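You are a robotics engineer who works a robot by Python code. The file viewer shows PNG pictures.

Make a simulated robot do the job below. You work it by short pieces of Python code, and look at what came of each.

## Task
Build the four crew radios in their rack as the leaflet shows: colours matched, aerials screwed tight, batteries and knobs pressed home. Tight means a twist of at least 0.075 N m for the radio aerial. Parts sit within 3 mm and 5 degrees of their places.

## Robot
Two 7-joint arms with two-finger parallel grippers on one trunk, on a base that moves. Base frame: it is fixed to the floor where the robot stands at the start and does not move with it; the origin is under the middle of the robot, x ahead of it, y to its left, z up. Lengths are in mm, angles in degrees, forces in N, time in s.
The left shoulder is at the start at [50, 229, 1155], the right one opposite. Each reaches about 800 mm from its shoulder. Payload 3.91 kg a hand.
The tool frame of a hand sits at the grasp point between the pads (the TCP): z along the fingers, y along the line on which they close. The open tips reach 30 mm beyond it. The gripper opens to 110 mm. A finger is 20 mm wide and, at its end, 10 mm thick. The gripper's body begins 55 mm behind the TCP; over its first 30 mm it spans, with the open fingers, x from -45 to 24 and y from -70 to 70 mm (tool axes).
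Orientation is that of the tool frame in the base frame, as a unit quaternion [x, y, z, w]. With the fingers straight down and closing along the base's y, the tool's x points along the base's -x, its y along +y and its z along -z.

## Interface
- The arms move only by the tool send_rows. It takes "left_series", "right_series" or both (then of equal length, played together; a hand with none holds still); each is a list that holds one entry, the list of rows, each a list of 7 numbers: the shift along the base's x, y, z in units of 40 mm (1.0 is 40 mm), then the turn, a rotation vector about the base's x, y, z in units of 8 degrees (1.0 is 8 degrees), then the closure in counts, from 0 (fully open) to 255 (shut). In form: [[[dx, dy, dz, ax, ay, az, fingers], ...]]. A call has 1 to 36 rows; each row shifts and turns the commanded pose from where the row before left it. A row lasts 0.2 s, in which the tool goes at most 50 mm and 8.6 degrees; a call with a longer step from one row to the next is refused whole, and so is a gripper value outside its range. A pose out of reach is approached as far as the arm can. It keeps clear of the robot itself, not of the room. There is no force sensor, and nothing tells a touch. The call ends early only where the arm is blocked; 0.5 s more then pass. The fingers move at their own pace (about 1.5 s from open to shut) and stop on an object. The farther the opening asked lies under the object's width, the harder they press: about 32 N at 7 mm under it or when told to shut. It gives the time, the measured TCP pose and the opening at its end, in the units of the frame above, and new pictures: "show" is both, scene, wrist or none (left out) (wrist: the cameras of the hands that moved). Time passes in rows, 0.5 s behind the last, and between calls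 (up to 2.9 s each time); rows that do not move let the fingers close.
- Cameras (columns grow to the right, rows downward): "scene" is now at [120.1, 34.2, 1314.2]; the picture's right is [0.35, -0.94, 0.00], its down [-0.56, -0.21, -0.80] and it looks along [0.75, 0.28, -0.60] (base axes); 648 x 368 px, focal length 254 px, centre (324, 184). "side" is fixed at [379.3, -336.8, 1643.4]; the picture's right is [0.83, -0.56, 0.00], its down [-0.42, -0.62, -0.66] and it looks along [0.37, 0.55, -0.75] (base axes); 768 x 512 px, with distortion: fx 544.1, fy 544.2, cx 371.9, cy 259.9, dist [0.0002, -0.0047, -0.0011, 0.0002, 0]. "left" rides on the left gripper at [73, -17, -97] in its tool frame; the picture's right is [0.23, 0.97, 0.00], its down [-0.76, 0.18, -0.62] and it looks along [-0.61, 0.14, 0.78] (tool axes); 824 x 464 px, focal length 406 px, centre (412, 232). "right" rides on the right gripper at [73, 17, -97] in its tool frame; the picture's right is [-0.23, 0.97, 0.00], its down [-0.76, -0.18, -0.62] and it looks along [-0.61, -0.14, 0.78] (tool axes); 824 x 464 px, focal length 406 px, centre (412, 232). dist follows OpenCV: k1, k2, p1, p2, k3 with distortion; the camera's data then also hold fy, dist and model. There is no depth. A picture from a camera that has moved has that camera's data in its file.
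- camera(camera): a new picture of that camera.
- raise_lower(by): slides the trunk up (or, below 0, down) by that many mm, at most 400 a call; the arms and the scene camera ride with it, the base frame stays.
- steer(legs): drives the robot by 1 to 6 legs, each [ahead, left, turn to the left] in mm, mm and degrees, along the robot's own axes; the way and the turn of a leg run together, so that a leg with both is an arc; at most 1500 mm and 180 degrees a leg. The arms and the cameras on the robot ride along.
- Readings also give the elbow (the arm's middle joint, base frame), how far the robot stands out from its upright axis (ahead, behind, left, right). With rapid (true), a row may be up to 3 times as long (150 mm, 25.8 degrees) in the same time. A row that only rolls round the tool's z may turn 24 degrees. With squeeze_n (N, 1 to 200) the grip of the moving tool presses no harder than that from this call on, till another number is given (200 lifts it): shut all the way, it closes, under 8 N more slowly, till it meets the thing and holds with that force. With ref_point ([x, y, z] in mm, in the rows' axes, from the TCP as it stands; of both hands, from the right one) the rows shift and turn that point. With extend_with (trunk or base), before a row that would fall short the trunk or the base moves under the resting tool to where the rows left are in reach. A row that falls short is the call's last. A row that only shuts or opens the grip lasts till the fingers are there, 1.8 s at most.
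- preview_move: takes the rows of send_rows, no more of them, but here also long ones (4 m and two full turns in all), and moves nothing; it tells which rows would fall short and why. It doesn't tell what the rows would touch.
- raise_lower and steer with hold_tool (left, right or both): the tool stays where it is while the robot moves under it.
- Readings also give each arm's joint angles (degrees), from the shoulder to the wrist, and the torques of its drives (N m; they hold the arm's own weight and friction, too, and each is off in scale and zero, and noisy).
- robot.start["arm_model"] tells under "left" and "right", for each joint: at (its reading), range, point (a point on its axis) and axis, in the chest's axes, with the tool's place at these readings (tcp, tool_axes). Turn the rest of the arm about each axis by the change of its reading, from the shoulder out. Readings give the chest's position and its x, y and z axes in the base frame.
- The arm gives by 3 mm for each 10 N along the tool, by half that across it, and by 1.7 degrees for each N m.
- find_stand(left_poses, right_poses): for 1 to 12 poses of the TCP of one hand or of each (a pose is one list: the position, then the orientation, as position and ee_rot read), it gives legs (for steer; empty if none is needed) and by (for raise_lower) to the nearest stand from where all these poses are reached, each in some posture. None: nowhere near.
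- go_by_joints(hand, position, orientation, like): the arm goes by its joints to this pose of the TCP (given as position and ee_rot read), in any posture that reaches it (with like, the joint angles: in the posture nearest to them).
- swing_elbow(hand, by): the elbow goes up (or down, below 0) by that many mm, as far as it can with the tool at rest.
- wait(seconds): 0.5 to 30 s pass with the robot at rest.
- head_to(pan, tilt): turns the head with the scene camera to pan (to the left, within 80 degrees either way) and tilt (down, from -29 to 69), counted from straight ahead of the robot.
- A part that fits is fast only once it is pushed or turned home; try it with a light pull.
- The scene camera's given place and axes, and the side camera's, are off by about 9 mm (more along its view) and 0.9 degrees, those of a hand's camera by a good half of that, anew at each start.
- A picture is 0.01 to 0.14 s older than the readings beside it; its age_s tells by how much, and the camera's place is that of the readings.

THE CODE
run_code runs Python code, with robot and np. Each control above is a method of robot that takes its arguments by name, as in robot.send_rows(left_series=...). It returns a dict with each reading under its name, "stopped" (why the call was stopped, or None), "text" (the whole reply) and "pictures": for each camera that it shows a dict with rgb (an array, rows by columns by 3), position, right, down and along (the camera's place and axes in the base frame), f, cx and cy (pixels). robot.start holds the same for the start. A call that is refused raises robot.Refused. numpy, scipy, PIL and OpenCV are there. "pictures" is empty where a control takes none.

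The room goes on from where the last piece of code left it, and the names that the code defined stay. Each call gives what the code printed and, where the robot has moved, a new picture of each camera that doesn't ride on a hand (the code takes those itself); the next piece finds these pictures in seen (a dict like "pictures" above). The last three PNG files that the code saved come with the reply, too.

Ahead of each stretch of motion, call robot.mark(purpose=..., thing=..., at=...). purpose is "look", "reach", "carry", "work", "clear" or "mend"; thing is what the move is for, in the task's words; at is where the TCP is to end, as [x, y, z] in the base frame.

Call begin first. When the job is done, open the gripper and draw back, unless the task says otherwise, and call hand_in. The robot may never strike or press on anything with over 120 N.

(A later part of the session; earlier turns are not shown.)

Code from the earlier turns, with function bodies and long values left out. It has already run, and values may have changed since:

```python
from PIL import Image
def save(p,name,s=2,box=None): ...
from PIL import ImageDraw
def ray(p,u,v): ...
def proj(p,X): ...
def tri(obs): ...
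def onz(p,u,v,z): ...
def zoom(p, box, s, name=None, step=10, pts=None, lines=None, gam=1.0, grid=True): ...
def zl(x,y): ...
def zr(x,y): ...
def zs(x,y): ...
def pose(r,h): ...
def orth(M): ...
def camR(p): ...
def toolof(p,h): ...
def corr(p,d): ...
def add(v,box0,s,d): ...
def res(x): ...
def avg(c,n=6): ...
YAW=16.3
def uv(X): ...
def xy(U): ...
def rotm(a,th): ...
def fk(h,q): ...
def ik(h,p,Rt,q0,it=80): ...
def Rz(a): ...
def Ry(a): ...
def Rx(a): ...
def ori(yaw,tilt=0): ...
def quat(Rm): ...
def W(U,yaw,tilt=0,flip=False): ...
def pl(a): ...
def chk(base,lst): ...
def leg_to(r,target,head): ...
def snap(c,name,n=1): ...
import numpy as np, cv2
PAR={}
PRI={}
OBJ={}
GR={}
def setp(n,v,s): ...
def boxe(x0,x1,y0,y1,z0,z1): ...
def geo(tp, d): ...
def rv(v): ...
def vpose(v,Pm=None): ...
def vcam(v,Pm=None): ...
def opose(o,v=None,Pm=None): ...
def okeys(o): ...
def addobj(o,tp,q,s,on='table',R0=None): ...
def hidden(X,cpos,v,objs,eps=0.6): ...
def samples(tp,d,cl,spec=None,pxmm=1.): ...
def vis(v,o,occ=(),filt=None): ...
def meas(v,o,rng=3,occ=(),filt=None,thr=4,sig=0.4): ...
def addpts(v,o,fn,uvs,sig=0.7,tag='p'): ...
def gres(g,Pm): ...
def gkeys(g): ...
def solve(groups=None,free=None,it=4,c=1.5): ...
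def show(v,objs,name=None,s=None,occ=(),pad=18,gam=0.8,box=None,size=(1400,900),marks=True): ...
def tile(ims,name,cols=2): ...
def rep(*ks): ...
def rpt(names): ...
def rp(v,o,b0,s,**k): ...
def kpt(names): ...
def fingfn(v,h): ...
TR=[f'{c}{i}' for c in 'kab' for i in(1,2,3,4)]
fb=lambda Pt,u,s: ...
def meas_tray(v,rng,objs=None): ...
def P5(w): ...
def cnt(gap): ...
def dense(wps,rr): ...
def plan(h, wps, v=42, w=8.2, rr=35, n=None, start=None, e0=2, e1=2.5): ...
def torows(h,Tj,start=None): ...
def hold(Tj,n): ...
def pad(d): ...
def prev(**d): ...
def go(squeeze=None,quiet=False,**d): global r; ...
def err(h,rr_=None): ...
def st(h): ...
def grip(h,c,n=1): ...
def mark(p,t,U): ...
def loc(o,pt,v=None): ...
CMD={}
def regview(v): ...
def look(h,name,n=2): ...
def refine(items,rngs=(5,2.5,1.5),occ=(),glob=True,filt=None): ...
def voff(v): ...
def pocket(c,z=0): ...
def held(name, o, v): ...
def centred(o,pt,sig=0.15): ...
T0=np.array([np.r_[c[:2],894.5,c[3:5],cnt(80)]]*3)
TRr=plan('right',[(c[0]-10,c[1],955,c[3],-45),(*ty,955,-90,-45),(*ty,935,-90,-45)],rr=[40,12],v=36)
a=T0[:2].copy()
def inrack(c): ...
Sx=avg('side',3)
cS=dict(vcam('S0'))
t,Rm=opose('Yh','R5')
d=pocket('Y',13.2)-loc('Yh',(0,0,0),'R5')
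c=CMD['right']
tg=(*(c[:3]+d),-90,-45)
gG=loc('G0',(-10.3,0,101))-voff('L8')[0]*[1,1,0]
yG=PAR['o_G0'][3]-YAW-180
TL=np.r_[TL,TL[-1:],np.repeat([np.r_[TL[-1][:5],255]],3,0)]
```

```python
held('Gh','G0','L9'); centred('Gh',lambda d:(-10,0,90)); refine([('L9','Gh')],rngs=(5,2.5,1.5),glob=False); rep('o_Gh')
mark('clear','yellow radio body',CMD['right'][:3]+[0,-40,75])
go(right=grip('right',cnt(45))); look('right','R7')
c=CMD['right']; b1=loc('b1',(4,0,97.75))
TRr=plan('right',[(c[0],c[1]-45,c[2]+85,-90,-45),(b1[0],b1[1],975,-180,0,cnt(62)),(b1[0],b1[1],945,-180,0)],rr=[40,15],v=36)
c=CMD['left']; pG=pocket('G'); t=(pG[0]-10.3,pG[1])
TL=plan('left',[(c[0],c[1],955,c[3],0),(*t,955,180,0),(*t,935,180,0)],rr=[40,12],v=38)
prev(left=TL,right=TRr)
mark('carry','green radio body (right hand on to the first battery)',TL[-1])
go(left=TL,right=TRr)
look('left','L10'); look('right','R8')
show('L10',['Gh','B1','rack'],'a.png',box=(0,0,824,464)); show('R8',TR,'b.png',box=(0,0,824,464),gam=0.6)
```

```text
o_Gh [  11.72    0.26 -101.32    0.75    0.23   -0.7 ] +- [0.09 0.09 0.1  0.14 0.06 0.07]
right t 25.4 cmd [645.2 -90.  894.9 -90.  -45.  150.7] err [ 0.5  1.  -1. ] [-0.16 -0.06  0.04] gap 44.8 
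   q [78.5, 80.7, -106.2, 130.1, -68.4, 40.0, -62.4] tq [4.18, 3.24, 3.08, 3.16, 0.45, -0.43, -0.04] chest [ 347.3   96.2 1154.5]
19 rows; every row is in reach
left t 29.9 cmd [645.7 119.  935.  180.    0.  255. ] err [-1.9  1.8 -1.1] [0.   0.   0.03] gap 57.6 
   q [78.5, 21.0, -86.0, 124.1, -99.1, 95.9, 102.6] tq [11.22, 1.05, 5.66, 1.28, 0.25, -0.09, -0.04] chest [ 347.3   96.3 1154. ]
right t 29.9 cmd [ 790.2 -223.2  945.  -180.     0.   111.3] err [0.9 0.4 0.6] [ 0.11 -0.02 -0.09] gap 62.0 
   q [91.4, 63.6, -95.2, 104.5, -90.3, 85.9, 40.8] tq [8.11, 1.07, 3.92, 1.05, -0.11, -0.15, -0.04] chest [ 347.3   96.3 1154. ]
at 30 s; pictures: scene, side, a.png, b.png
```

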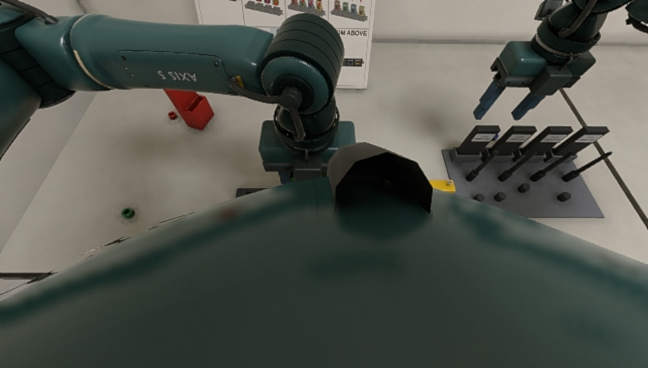

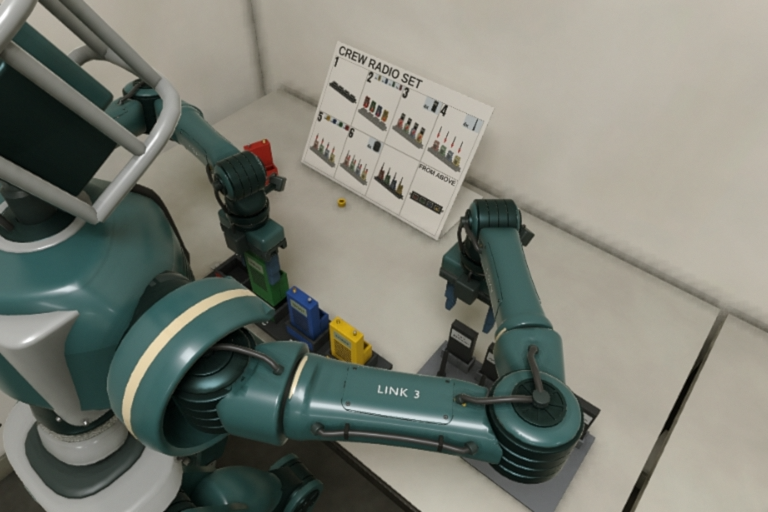

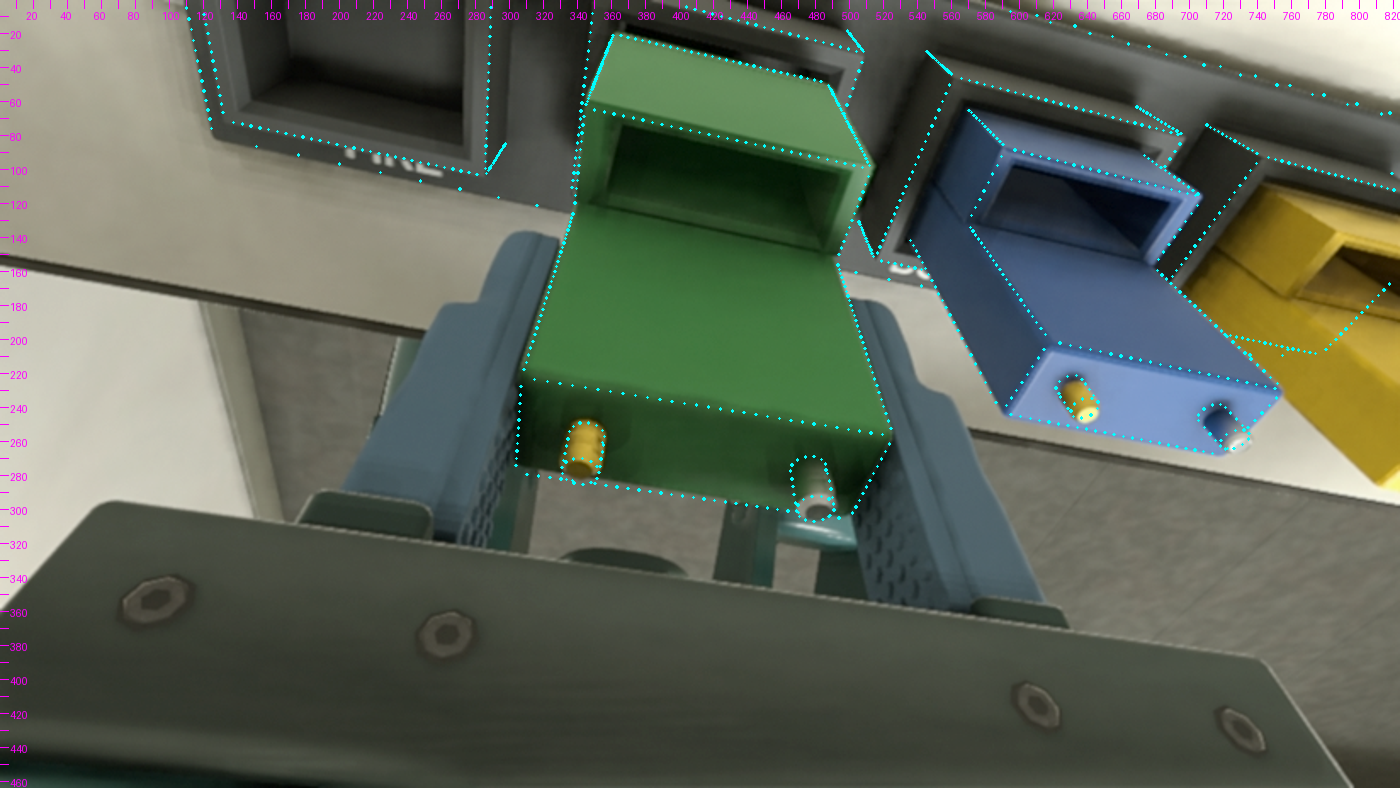

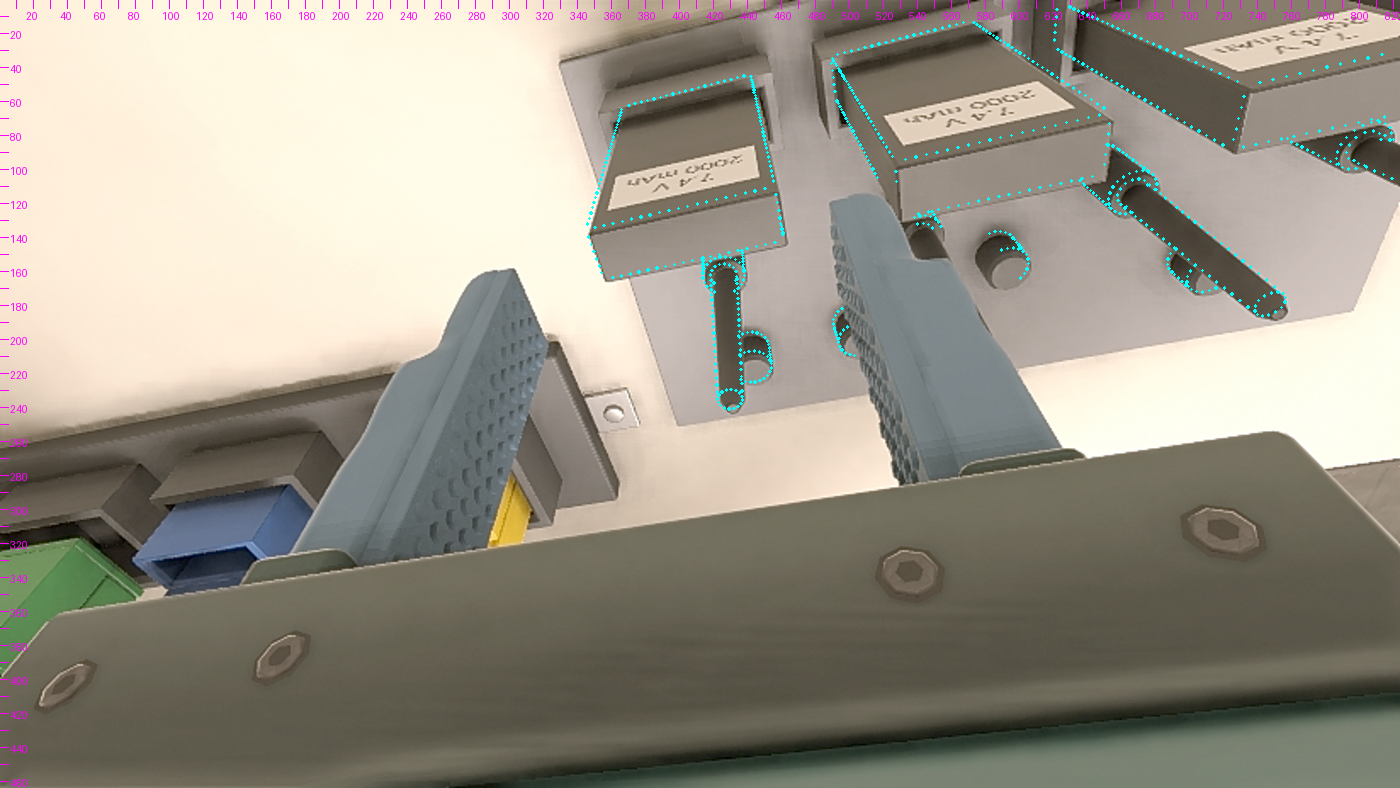

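```python
_meas=meas
def silh(v,o,Pt,n):
    cam=vcam(v); t,Rm=opose(o,v); B=geo(OBJ[o]['tp'],PAR['d_'+OBJ[o]['tp']])[2]; cl=(cam['position']-t)@Rm
    e=(n[:,:1]*cam['right']+n[:,1:]*cam['down'])@Rm; hit=[]
    for s in(-1,1):
        dd=Pt+0.7*s*e-cl; dd[np.abs(dd)<1e-9]=1e-9; h=np.zeros(len(Pt),bool)
        for b in B:
            t1=(np.array(b[0::2])-cl)/dd;t2=(np.array(b[1::2])-cl)/dd; h|=np.maximum(t1,t2).min(1)>np.minimum(t1,t2).max(1)
        hit.append(h)
    return ~(hit[0]&hit[1])
def meas(v,o,rng=3,occ=(),filt=None,**k):
    n=_meas(v,o,rng,occ,filt,**k)
    if n and OBJ[o]['tp']=='radio':
        g=GR[(v,o)]; s=silh(v,o,g['P'],g['n']); d=PAR['d_radio']; z=g['P'][:,2]
        g['w']=g['w']*np.where(s|(z>d[3]+.1),1,np.where(np.abs(z-d[4])<.1,0.0,0.4))
    return n
inrack('Y'); ALL=['B1','Y1','rack']
GR.pop(('L9','Gh')); PAR['o_Gh'][:]=PRI['o_Gh'][0]
refine([('R7','Y1'),('R7','B1'),('R7','rack')],rngs=(4,2,1.5),occ=ALL,glob=False)
refine([('L9','Gh'),('L10','Gh'),('L10','B1'),('L10','rack')],rngs=(5,3,2,1.5),occ=ALL+['Gh'],glob=False)
meas('L10','Y1',3,occ=ALL+['Gh'])
for rng in(4,2.5,1.5):
    meas_tray('R8',rng,['b1','b2','b3','a1','a2','a3','k1','k3']); solve(it=2)
rep('cal_left','cal_right','ztab','o_B1','o_Y1','dv_L10','o_Gh','d_bat','d_aer','dv_R8')
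print(pocket('G'),loc('Gh',(0,0,0),'L10'),loc('Gh',(0,0,100),'L10'),voff('L10'),voff('R8'))
show('L10',['Gh','B1','Y1','rack'],'a.png',box=(240,0,824,320)); show('R8',TR,'b.png',gam=0.6)
```

```text
cal_left [ 0.4  -3.29  1.49 -0.22 -0.11  0.4 ] +- [0.12 0.27 0.35 0.03 0.03 0.03]
cal_right [ 4.19  2.37  6.72  0.06  0.18 -0.28] +- [0.15 0.26 0.37 0.04 0.03 0.04]
ztab [781.19] +- [0.4]
o_B1 [  1.15 -49.72  13.46   0.1    0.    -0.15] +- [0.1  0.11 0.17 0.1  0.06 0.06]
o_Y1 [   0.48 -150.23   14.04   -0.18   -0.05    0.04] +- [0.18 0.18 0.22 0.11 0.07 0.08]
dv_L10 [-0.06  0.14 -0.64 -0.03  0.   -0.05] +- [0.3  0.24 0.2  0.05 0.05 0.04]
o_Gh [  12.05    0.35 -100.68   -0.1     0.22   -0.18] +- [0.2  0.12 0.39 0.13 0.05 0.07]
d_bat [45.51 13.42 97.61] +- [0.08 0.06 0.23]
d_aer [ 7.83 25.57  4.89  3.71 98.15] +- [0.03 0.19 0.06 0.06 0.24]
dv_R8 [ 0.36  0.57 -0.65  0.05  0.01  0.04] +- [0.32 0.26 0.28 0.05 0.05 0.05]
[655.72 118.94 781.19] [657.02 120.35 832.92] [656.67 119.91 932.91] (array([-0.74,  0.92, -1.41]), array([-0.01, -0.04,  0.01])) (array([ 1.01,  0.3 , -0.04]), array([ 0.14,  0.01, -0.01]))
at 30 s; pictures: a.png, b.png
```

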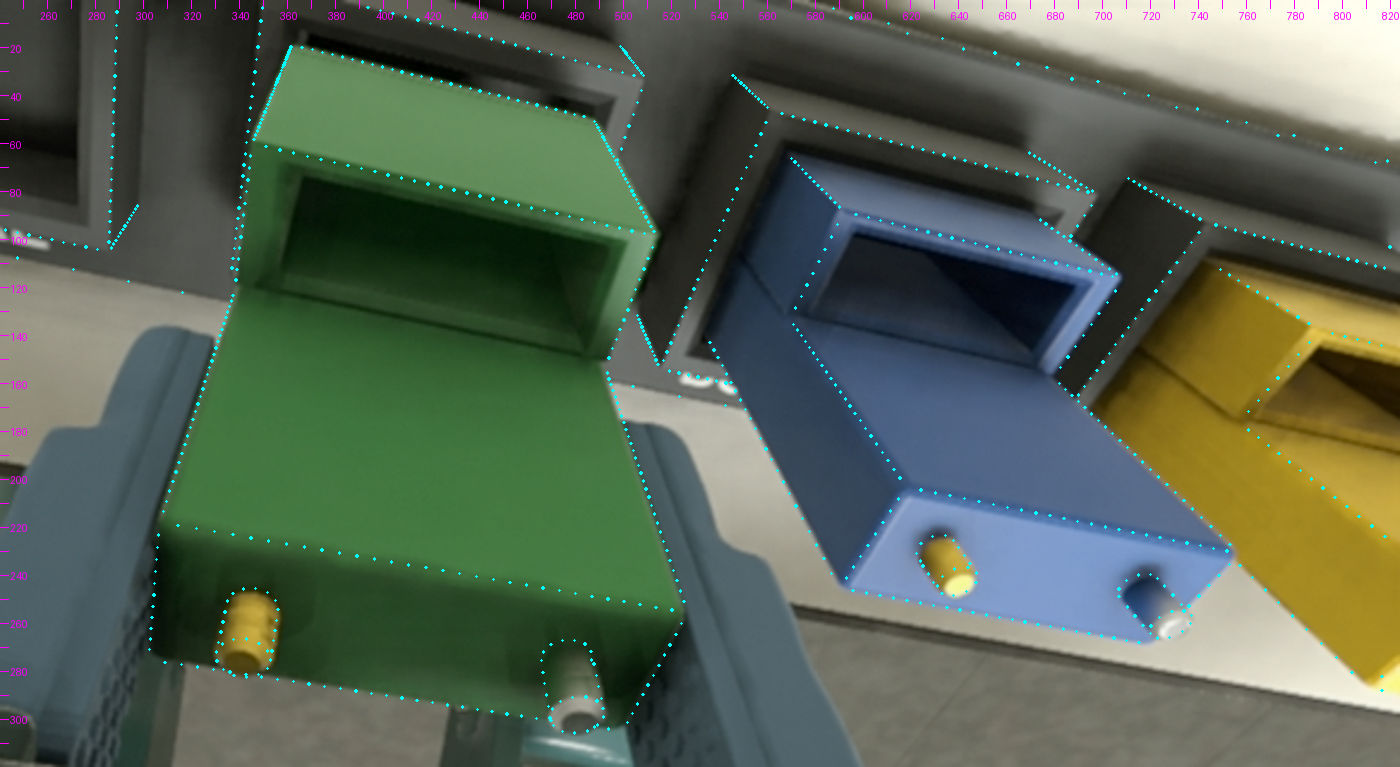

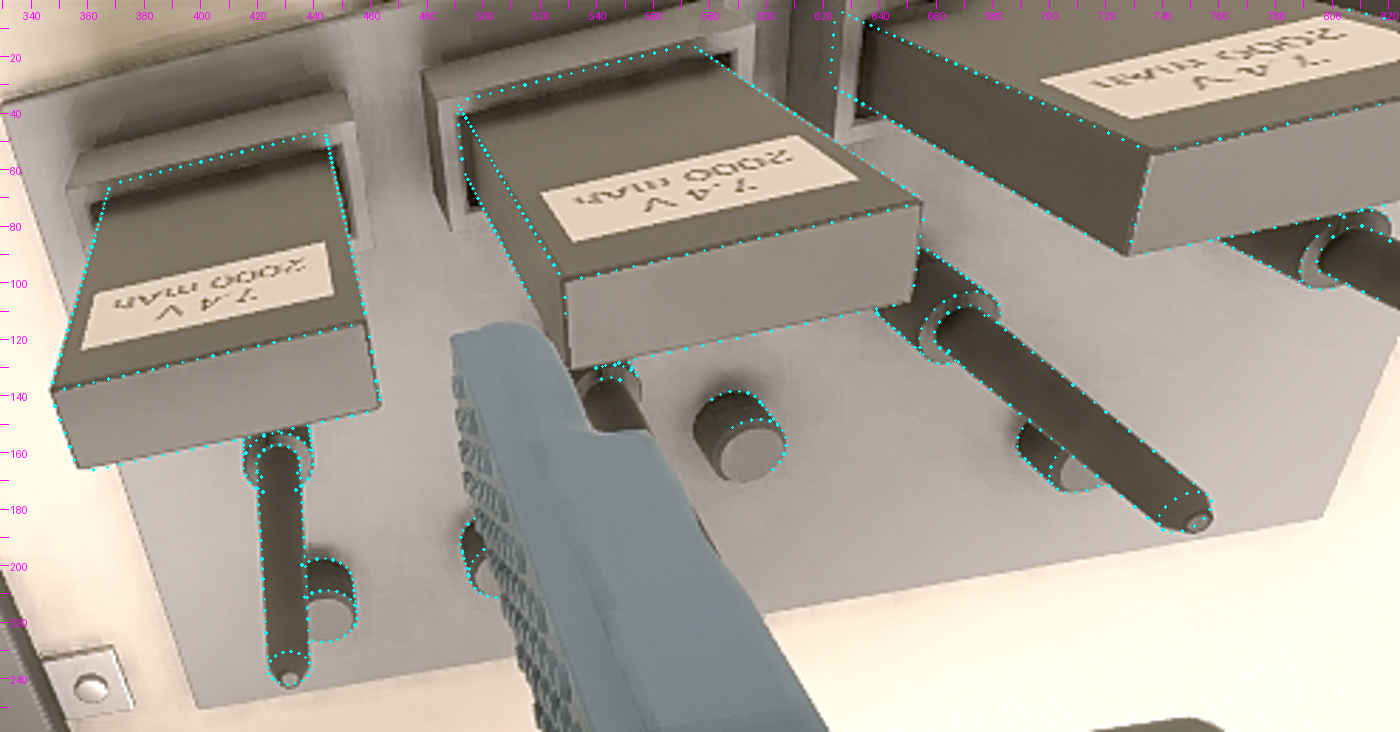

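```python
d=pocket('G',13.0)-loc('Gh',(0,0,0),'L10'); c=CMD['left']; tg=(c[0]+d[0]+.1,c[1]+d[1]+.2,c[2]+d[2]-.5,180,0); print(tg)
mark('carry','green radio body',tg)
go(left=plan('left',[(tg[0],tg[1],927,180,0),tg],v=12,rr=3))
look('left','L11'); refine([('L11','Gh'),('L11','rack'),('L11','B1')],rngs=(3,1.5),occ=ALL+['Gh'],glob=False)
e=loc('Gh',(0,0,0),'L11')-pocket('G'); print(e); GR.pop(('L11','Gh'))
assert e[2]<15
gR=loc('R0',(-10.3,0,101)); yR=PAR['o_R0'][3]-YAW-180
mark('clear','green radio body',(tg[0],tg[1],975))
go(left=grip('left',cnt(80))); look('left','L12')
c=CMD['left']; TL=plan('left',[(c[0],c[1],975,180,0),(*gR[:2],975,yR,0),(*gR[:2],950,yR,0)],rr=[22,15],v=45)
mark('reach','red radio body',TL[-1]); go(left=TL); look('left','L13')
inrack('G'); ALL.append('G1')
refine([('L12','G1'),('L12','B1'),('L12','rack')],rngs=(4,2,1.5),occ=ALL,glob=False)
refine([('L13','R0')],rngs=(5,2.5,1.5)); meas('L13','rR',3); solve(it=2)
rep('o_G1','o_R0','dv_L13'); print(voff('L13'))
show('L13',['R0','rR'],'a.png',box=(0,0,824,464))
```

```text
(np.float64(644.4702189636561), np.float64(117.79464523214877), np.float64(895.7729680606303), 180, 0)
left t 31.3 cmd [644.5 117.8 895.8 180.    0.  255. ] err [-0.5  0.5 -0.4] [ 0.1  -0.13  0.14] gap 57.6 
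   q [74.8, 21.1, -90.2, 122.7, -105.2, 92.9, 101.7] tq [10.19, 1.04, 4.95, 1.43, 0.08, -0.28, -0.11] chest [ 347.3   96.3 1154.1]
[ 1.98  0.77 14.  ]
left t 32.1 cmd [644.5 117.8 895.8 180.    0.   69.5] err [-0.4  0.6 -0.9] [0.   0.   0.14] gap 79.6 
   q [74.7, 21.1, -90.2, 122.7, -105.2, 92.8, 101.6] tq [11.15, 0.07, 5.14, 1.62, 0.17, -0.13, -0.05] chest [ 347.3   96.3 1154. ]
left t 36.1 cmd [900.  411.6 950.   70.4   0.   69.5] err [-0.3  1.5  0.2] [-0.31  0.1  -0.18] gap 79.6 
   q [82.3, 46.6, -80.3, 74.6, -96.0, 92.4, -82.2] tq [14.14, 2.54, 5.49, 0.92, 0.11, -0.26, -0.01] chest [ 346.6   97.5 1156.4]
o_G1 [ 0.57 50.16 13.62 -0.08  0.15 -0.02] +- [0.18 0.12 0.18 0.19 0.07 0.09]
o_R0 [747.73 637.31   0.   266.71   0.     0.  ] +- [0.23 0.24 0.   0.11 0.   0.  ]
dv_L13 [-0.22  0.23  0.36  0.04  0.01 -0.01] +- [0.24 0.26 0.24 0.05 0.05 0.07]
(array([-0.65,  1.58, -0.  ]), array([-0.14,  0.05, -0.15]))
at 36 s; pictures: scene, side, a.png
```

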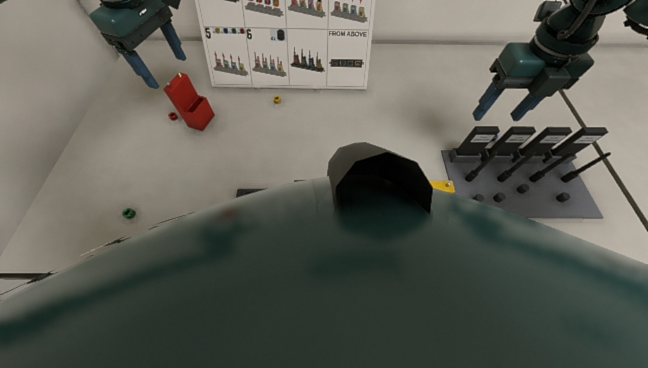

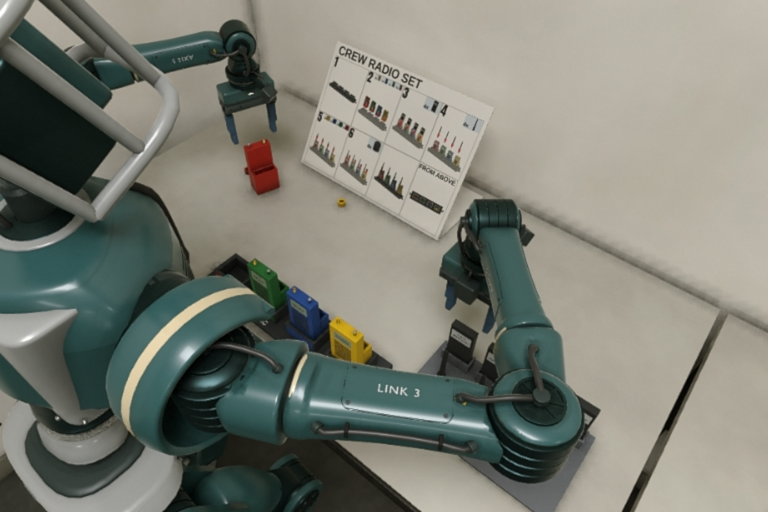

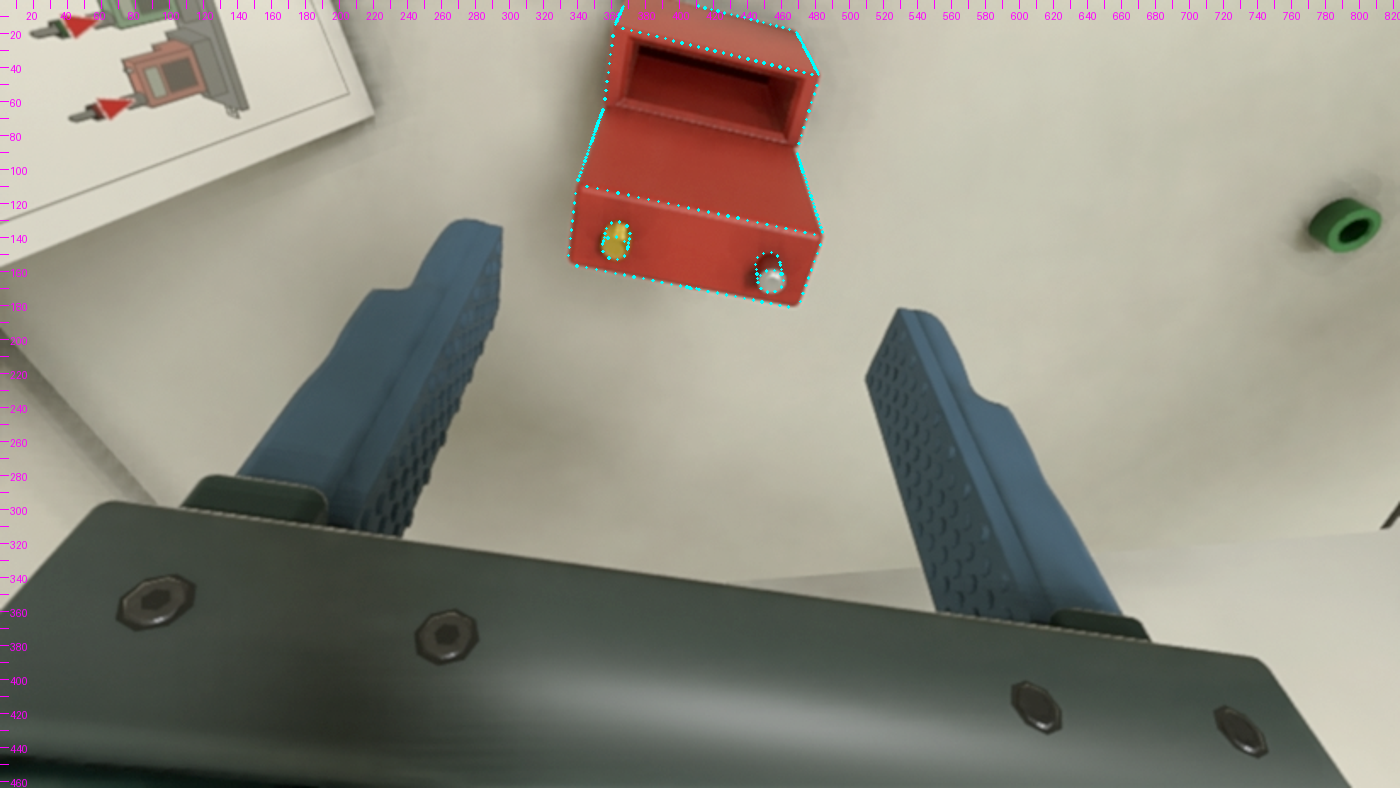

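```python
gR=loc('R0',(-10.3,0,101))-0.6*voff('L13')[0]*[1,1,0]; yR=PAR['o_R0'][3]-YAW-180+0.1
mark('reach','red radio body',gR)
T1=plan('left',[(*gR,yR,0)],v=24); go(left=np.r_[T1,[np.r_[T1[-1][:5],255]]])
look('left','L14'); held('Rh','R0','L14'); centred('Rh',lambda d:(-10,0,90)); refine([('L14','Rh')],rngs=(5,2.5,1.5),glob=False); rep('o_Rh')
c=CMD['left']; pR=pocket('R'); t=(pR[0]-PAR['o_Rh'][0],pR[1])
TL=plan('left',[(c[0],c[1],955,c[3],0),(*t,955,180,0),(*t,935,180,0)],rr=[40,12],v=38)
mark('carry','red radio body',TL[-1]); go(left=TL); look('left','L15')
refine([('L15','Rh'),('L15','G1'),('L15','B1'),('L15','rack')],rngs=(5,3,2,1.5),occ=ALL+['Rh'])
rep('o_Rh','o_G1','o_B1','dv_L15'); print(pocket('R'),loc('Rh',(0,0,0),'L15'),loc('Rh',(0,0,100),'L15'),voff('L15'))
show('L15',['Rh','G1','B1','rack'],'a.png',box=(240,0,824,320))
```

```text
left t 38.5 cmd [900.4 410.6 882.2  70.5   0.  255. ] err [0.6 2.1 0.2] [-0.15  0.05 -0.3 ] gap 57.6 
   q [75.9, 45.1, -82.0, 71.9, -98.7, 84.9, -83.0] tq [14.24, 2.62, 5.38, 0.83, 0.21, -0.16, -0.05] chest [ 346.7   97.6 1156.4]
o_Rh [  11.52    0.24 -101.35   -0.28    0.19    0.03] +- [0.09 0.1  0.1  0.17 0.06 0.07]
left t 42.5 cmd [644.4 218.9 935.  180.    0.  255. ] err [0.3 0.5 0. ] [ 0.   0.  -0.2] gap 57.6 
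   q [75.9, 42.4, -82.6, 135.1, -98.8, 95.8, 91.7] tq [9.9, 1.36, 4.76, 0.86, 0.15, -0.07, -0.08] chest [ 346.9   95.3 1154.4]
o_Rh [  11.79    0.22 -101.26   -0.26    0.14    0.02] +- [0.16 0.1  0.36 0.13 0.05 0.06]
o_G1 [ 0.97 50.12 13.72  0.07  0.12 -0.15] +- [0.13 0.11 0.17 0.12 0.06 0.07]
o_B1 [  1.14 -49.71  13.62   0.18   0.02  -0.12] +- [0.08 0.1  0.15 0.07 0.05 0.05]
dv_L15 [-0.23  0.11 -0.69 -0.04  0.   -0.03] +- [0.22 0.22 0.2  0.05 0.04 0.04]
[655.89 218.9  781.16] [656.7  219.44 832.6 ] [656.84 219.31 932.6 ] (array([ 0.67,  0.43, -1.13]), array([-0.01, -0.01, -0.14]))
at 43 s; pictures: scene, side, a.png
```

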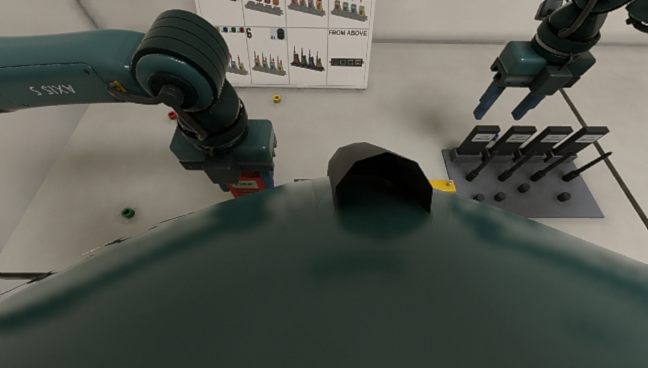

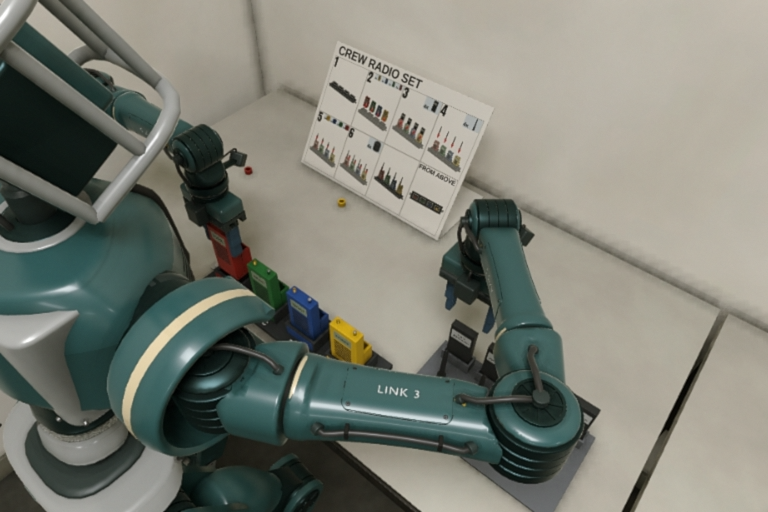

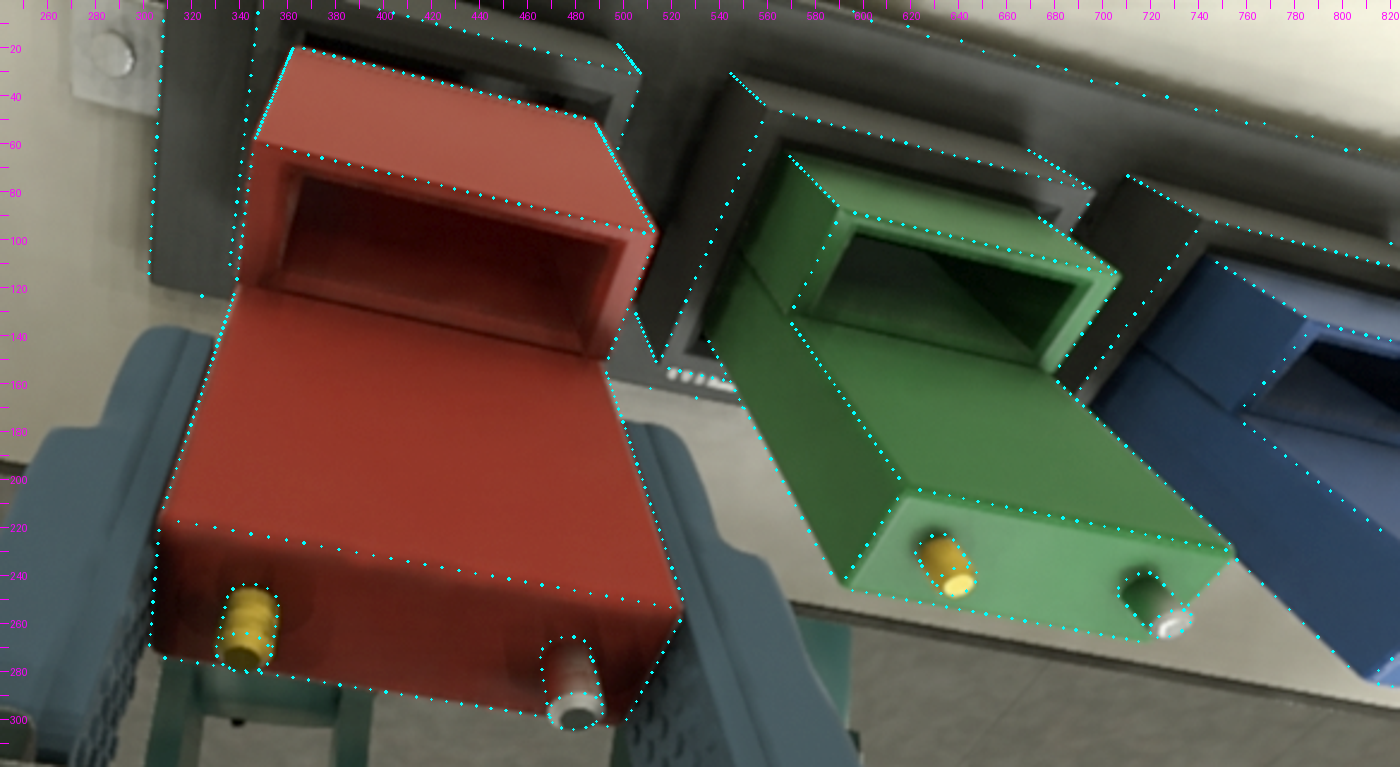

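```python
d=pocket('R',13.0)-loc('Rh',(0,0,0),'L15'); c=CMD['left']; tg=(c[0]+d[0]+.3,c[1]+d[1],c[2]+d[2]-.5,180.2,0); print(tg)
mark('carry','red radio body',tg)
go(left=plan('left',[(tg[0],tg[1],927,180.2,0),tg],v=12,rr=3))
look('left','L16'); refine([('L16','rack'),('L16','G1'),('L16','B1')],rngs=(3,1.5),occ=ALL+['Rh'],glob=False)
e=loc('Rh',(0,0,0),'L16')-pocket('R'); print(e)
assert e[2]<15
mark('clear','red radio body',(tg[0],tg[1],975))
go(left=grip('left',cnt(80))); look('left','L17')
inrack('R'); ALL.append('R1')
refine([('L17','R1'),('L17','G1'),('L17','B1'),('L17','rack')],rngs=(4,2,1.5),occ=ALL)
rep('o_R1','o_G1')
c=CMD['left']; g=loc('rG',(0,0,0)); TL=plan('left',[(c[0],c[1],975,180,0),(g[0],g[1],975,120,0,cnt(40)),(g[0],g[1],880,120,0)],rr=[22,50],v=42)
b1=loc('b1',(4,0,PAR['d_bat'][2]+5))-0.7*voff('R8')[0]*[1,1,0]; yb=PAR['o_b1'][3]-YAW-180; print(b1,yb)
TRr=plan('right',[(*b1,yb,0)],v=15); TRr=np.r_[hold(TRr,1),np.repeat([np.r_[TRr[-1][:5],255]],3,0)]
mark('reach','first battery (left hand draws aside)',b1); go(left=TL,right=TRr)
look('right','R9'); look('left','L18')
show('R9',TR,'a.png',box=(0,0,824,464),gam=0.6); show('L18',['rG'],'b.png')
```

```text
(np.float64(643.8446016105512), np.float64(218.3665605119774), np.float64(896.0692263162715), 180.2, 0)
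left t 44.0 cmd [643.8 218.4 896.1 180.2   0.  255. ] err [-0.7  0.7  1.1] [ 0.   0.  -0.4] gap 57.6 
   q [71.4, 42.6, -86.6, 133.8, -106.2, 92.8, 90.5] tq [9.06, 2.3, 4.61, 1.67, 0.07, -0.26, -0.1] chest [ 346.7   95.3 1154.4]
[ 0.08  0.44 13.77]
left t 44.8 cmd [643.8 218.4 896.1 180.2   0.   69.5] err [-0.6  0.8  0.8] [ 0.    0.   -0.06] gap 79.9 
   q [71.3, 42.7, -86.6, 133.8, -106.3, 92.8, 90.7] tq [9.74, 1.8, 4.57, 1.75, 0.18, -0.14, -0.05] chest [ 346.8   95.3 1154.4]
o_R1 [  0.71 150.41  13.55   0.03   0.1   -0.22] +- [0.16 0.14 0.19 0.2  0.07 0.08]
o_G1 [ 1.07 50.17 13.78  0.14  0.13 -0.16] +- [0.09 0.1  0.15 0.08 0.05 0.05]
[ 789.06 -223.52  892.  ] -179.65446832028934
left t 48.0 cmd [646.6 488.3 880.  120.    0.  162.3] err [0.1 1.  1. ] [ 0.    0.   -0.24] gap 40.1 
   q [62.8, 94.0, -81.9, 126.7, -100.2, 73.8, -25.6] tq [3.7, 6.42, 4.87, 1.1, 0.12, -0.15, -0.01] chest [ 346.5   95.7 1154.6]
right t 48.0 cmd [ 789.1 -223.5  892.  -179.7    0.   255. ] err [ 1.9  0.1 -0.8] [0.24 0.08 0.04] gap 45.5 
   q [85.2, 62.6, -97.4, 102.7, -94.6, 79.0, 40.1] tq [7.78, 1.87, 3.87, 1.25, -0.18, -0.15, -0.03] chest [ 346.5   95.7 1154.6]
at 48 s; pictures: scene, side, a.png, b.png
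```

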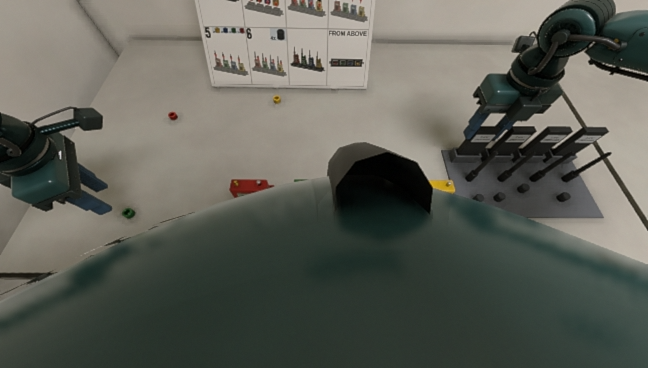

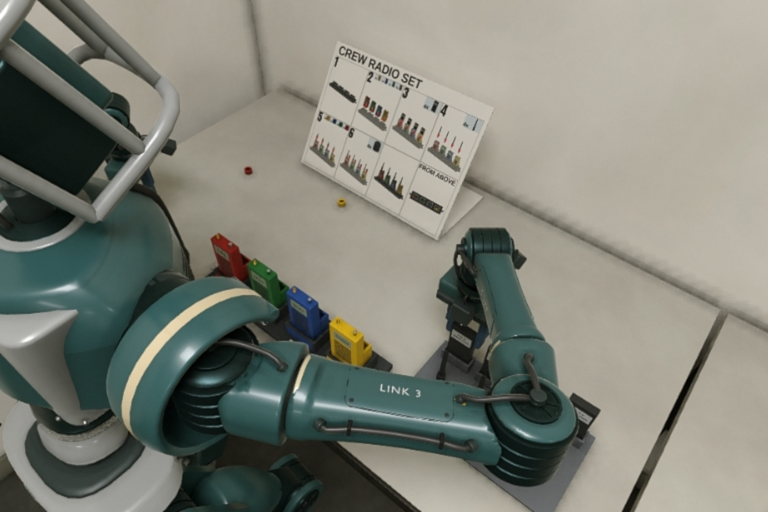

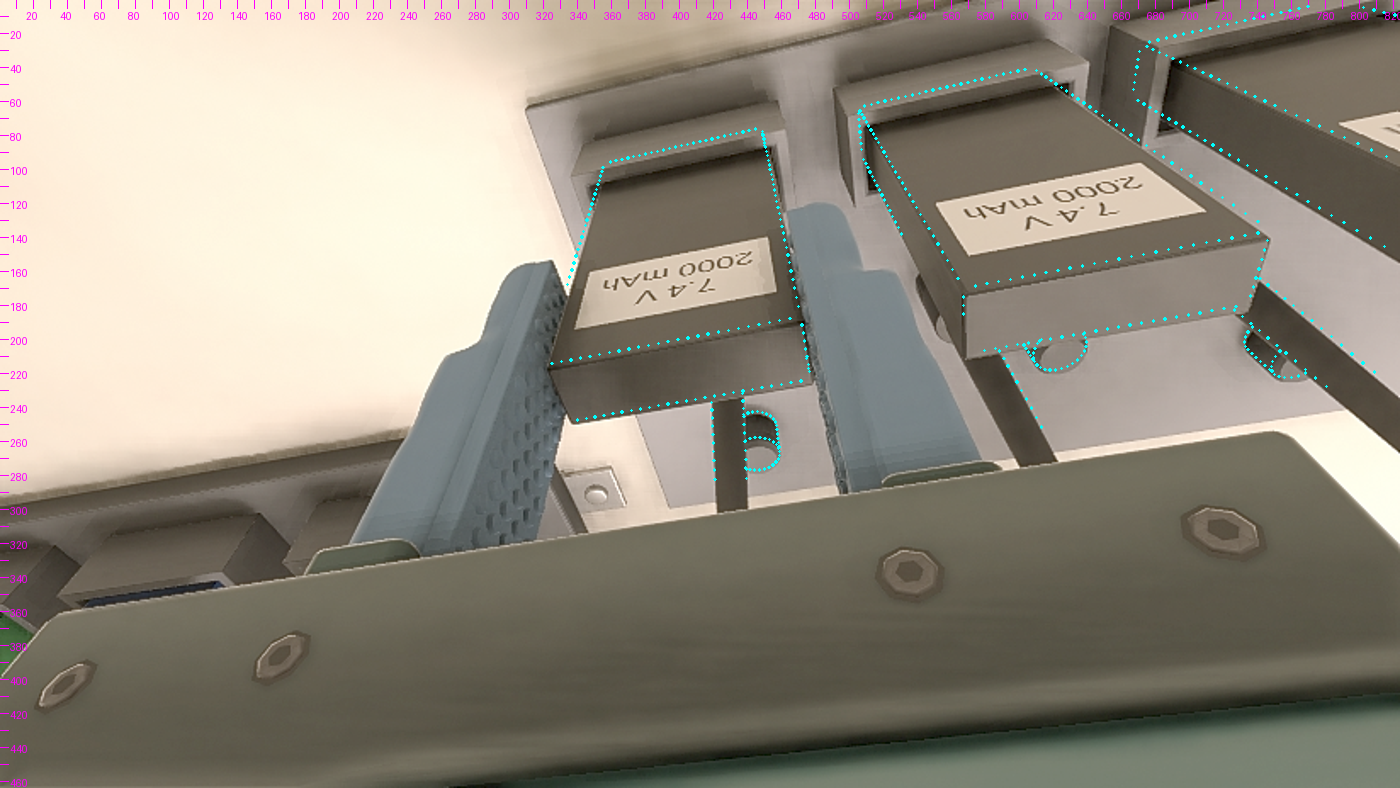

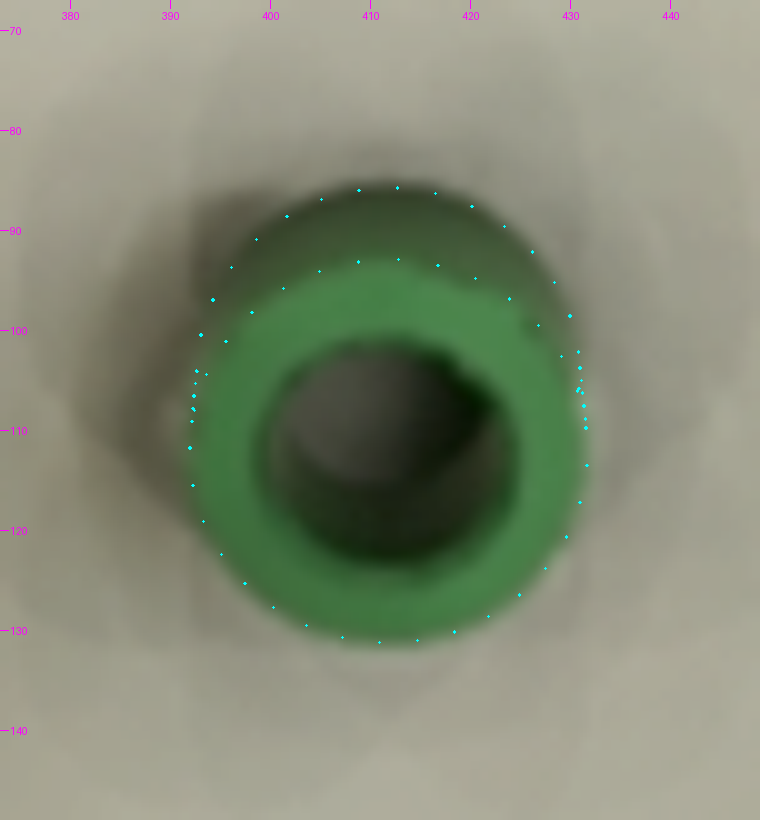

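```python
def rect(v,o,z,xr,yr,s=14,gam=0.8):
    cam=vcam(v); t,Rm=opose(o,v); xs=np.arange(xr[0],xr[1],1/s); ys=np.arange(yr[0],yr[1],1/s); X,Y=np.meshgrid(xs,ys)
    U=proj(cam,np.stack([X,Y,np.full_like(X,z)],-1)@Rm.T+t)-0.5
    a=cv2.remap(cam['rgb'],U[...,0].astype(np.float32),U[...,1].astype(np.float32),cv2.INTER_CUBIC); a=(255*(a/255.)**gam).astype(np.uint8)
    im=Image.fromarray(a); d=ImageDraw.Draw(im)
    for x in range(int(np.ceil(xr[0]/5))*5,xr[1],5): d.line([((x-xr[0])*s,0),((x-xr[0])*s,12)],fill=(255,0,255)); d.text(((x-xr[0])*s+2,10),str(x),fill=(255,0,255))
    for y in range(int(np.ceil(yr[0]/5))*5,yr[1],5): d.line([(0,(y-yr[0])*s),(12,(y-yr[0])*s)],fill=(255,0,255)); d.text((14,(y-yr[0])*s-4),str(y),fill=(255,0,255))
    cl=(cam['position']-t)@Rm; d.text((40,30),str(cl.round(0)),fill=(0,255,255))
    return im
Hp=PAR['d_radio'][4]; rep('d_radio')
tile([rect(v,o,Hp,(-5,25),(-32,32),12) for v,o in[('R3','Y0'),('R5','B1'),('L9','Gh'),('L14','Rh')]],'a.png',4)
held('b1h','b1','R9'); centred('b1h',lambda d:(0,0,85))
refine([('R9','b2'),('R9','b3'),('R9','b1h')],rngs=(5,3,1.5),occ=['b1h','b2','b3'],filt=fb)
rep('o_b1h','d_bat','dv_R9'); print(voff('R9'))
```

```text
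d_radio [ 57.08  41.16  19.93 115.25  58.86 -10.13  17.97   2.84   7.62 -10.13 -17.83   2.9    8.64] +- [0.04 0.05 0.03 0.11 0.11 0.03 0.03 0.01 0.05 0.03 0.03 0.01 0.04]
o_b1h [  -5.38    0.02 -102.23   -1.08   -0.08   -0.01] +- [0.48 0.18 0.43 0.29 0.11 0.29]
d_bat [45.46 13.44 97.6 ] +- [0.07 0.05 0.22]
dv_R9 [ 0.72  0.43 -0.38 -0.03  0.04  0.02] +- [0.28 0.25 0.27 0.06 0.06 0.06]
(array([ 1.93, -0.15, -0.51]), array([0.14, 0.12, 0.06]))
at 48 s; pictures: a.png
```

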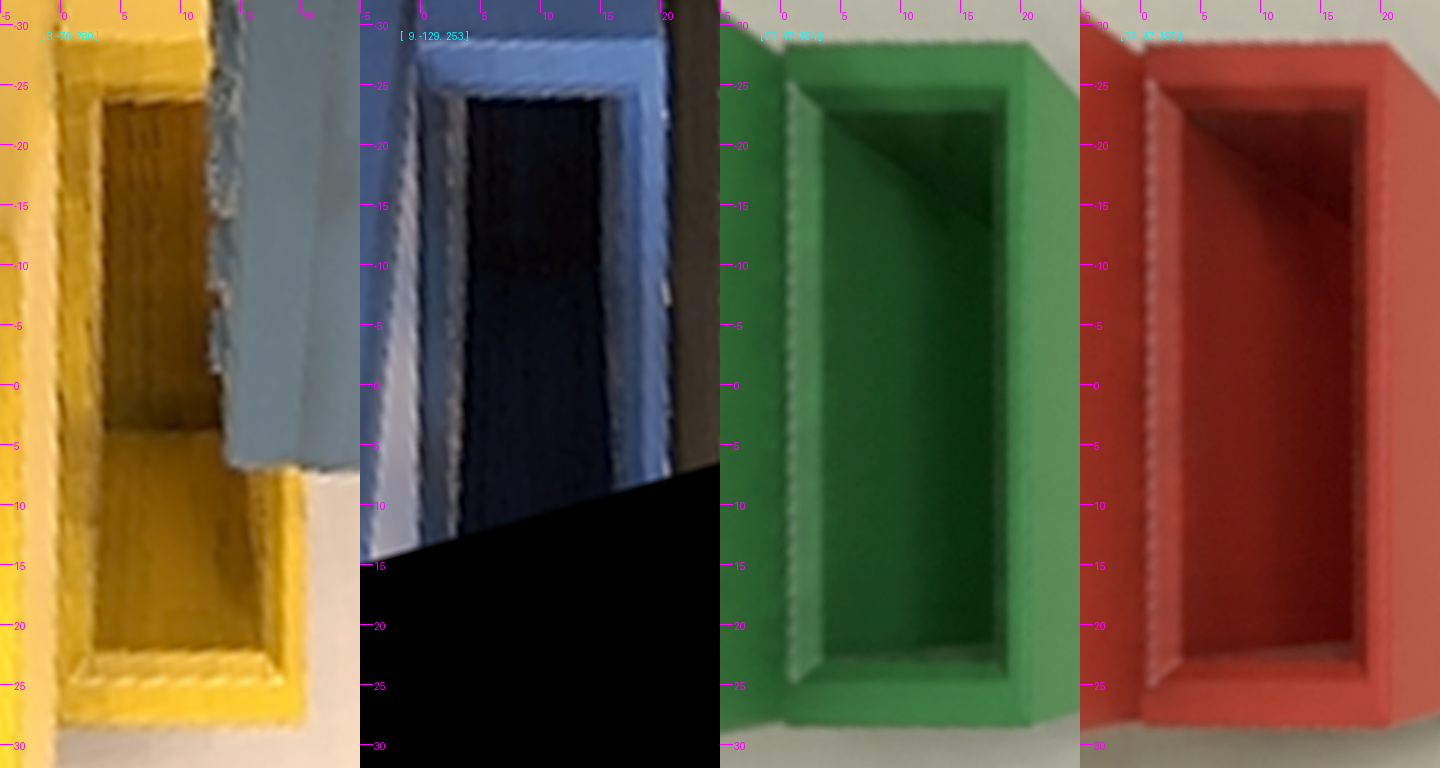

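```python
SLOT=9.5; OFF={'right':np.array([1.0,0,0]),'left':np.zeros(3)}
def bat_carry(i,c,tag):
    o=f'b{i}h'; cur=CMD['right']; s=loc(c+'1',(SLOT,0,0)); t=(s[0]-PAR['o_'+o][0]+2.0-OFF['right'][0],s[1]); yw=PAR['o_rack'][3]+PAR[f'o_{c}1'][3]-YAW-180-PAR['o_'+o][3]*0
    wp=[(cur[0],cur[1],975,cur[3],0),(cur[0]-10,-165,975,yw,0),(t[0]+30,t[1],975,yw,0),(*t,973,yw,0)]
    Tj=plan('right',wp,rr=[35,50,20],v=40,e1=4); mark('carry','battery',Tj[-1]); go(right=Tj); look('right',tag)
bat_carry(1,'R','R10')
show('R10',['b1h','R1','G1','rack'],'a.png',box=(0,0,824,464),gam=0.6)
```

```text
right t 51.9 cmd [ 672.4  219.3  973.  -180.     0.   255. ] err [-2.2  0.7 -0.7] [ 0.23 -0.03 -0.04] gap 45.5 
   q [94.8, -6.5, -92.3, 93.5, -85.5, 86.8, 99.7] tq [8.47, 1.71, 4.25, 0.09, -0.07, -0.1, -0.01] chest [ 347.    97.3 1152.4]
at 52 s; pictures: scene, side, a.png
```

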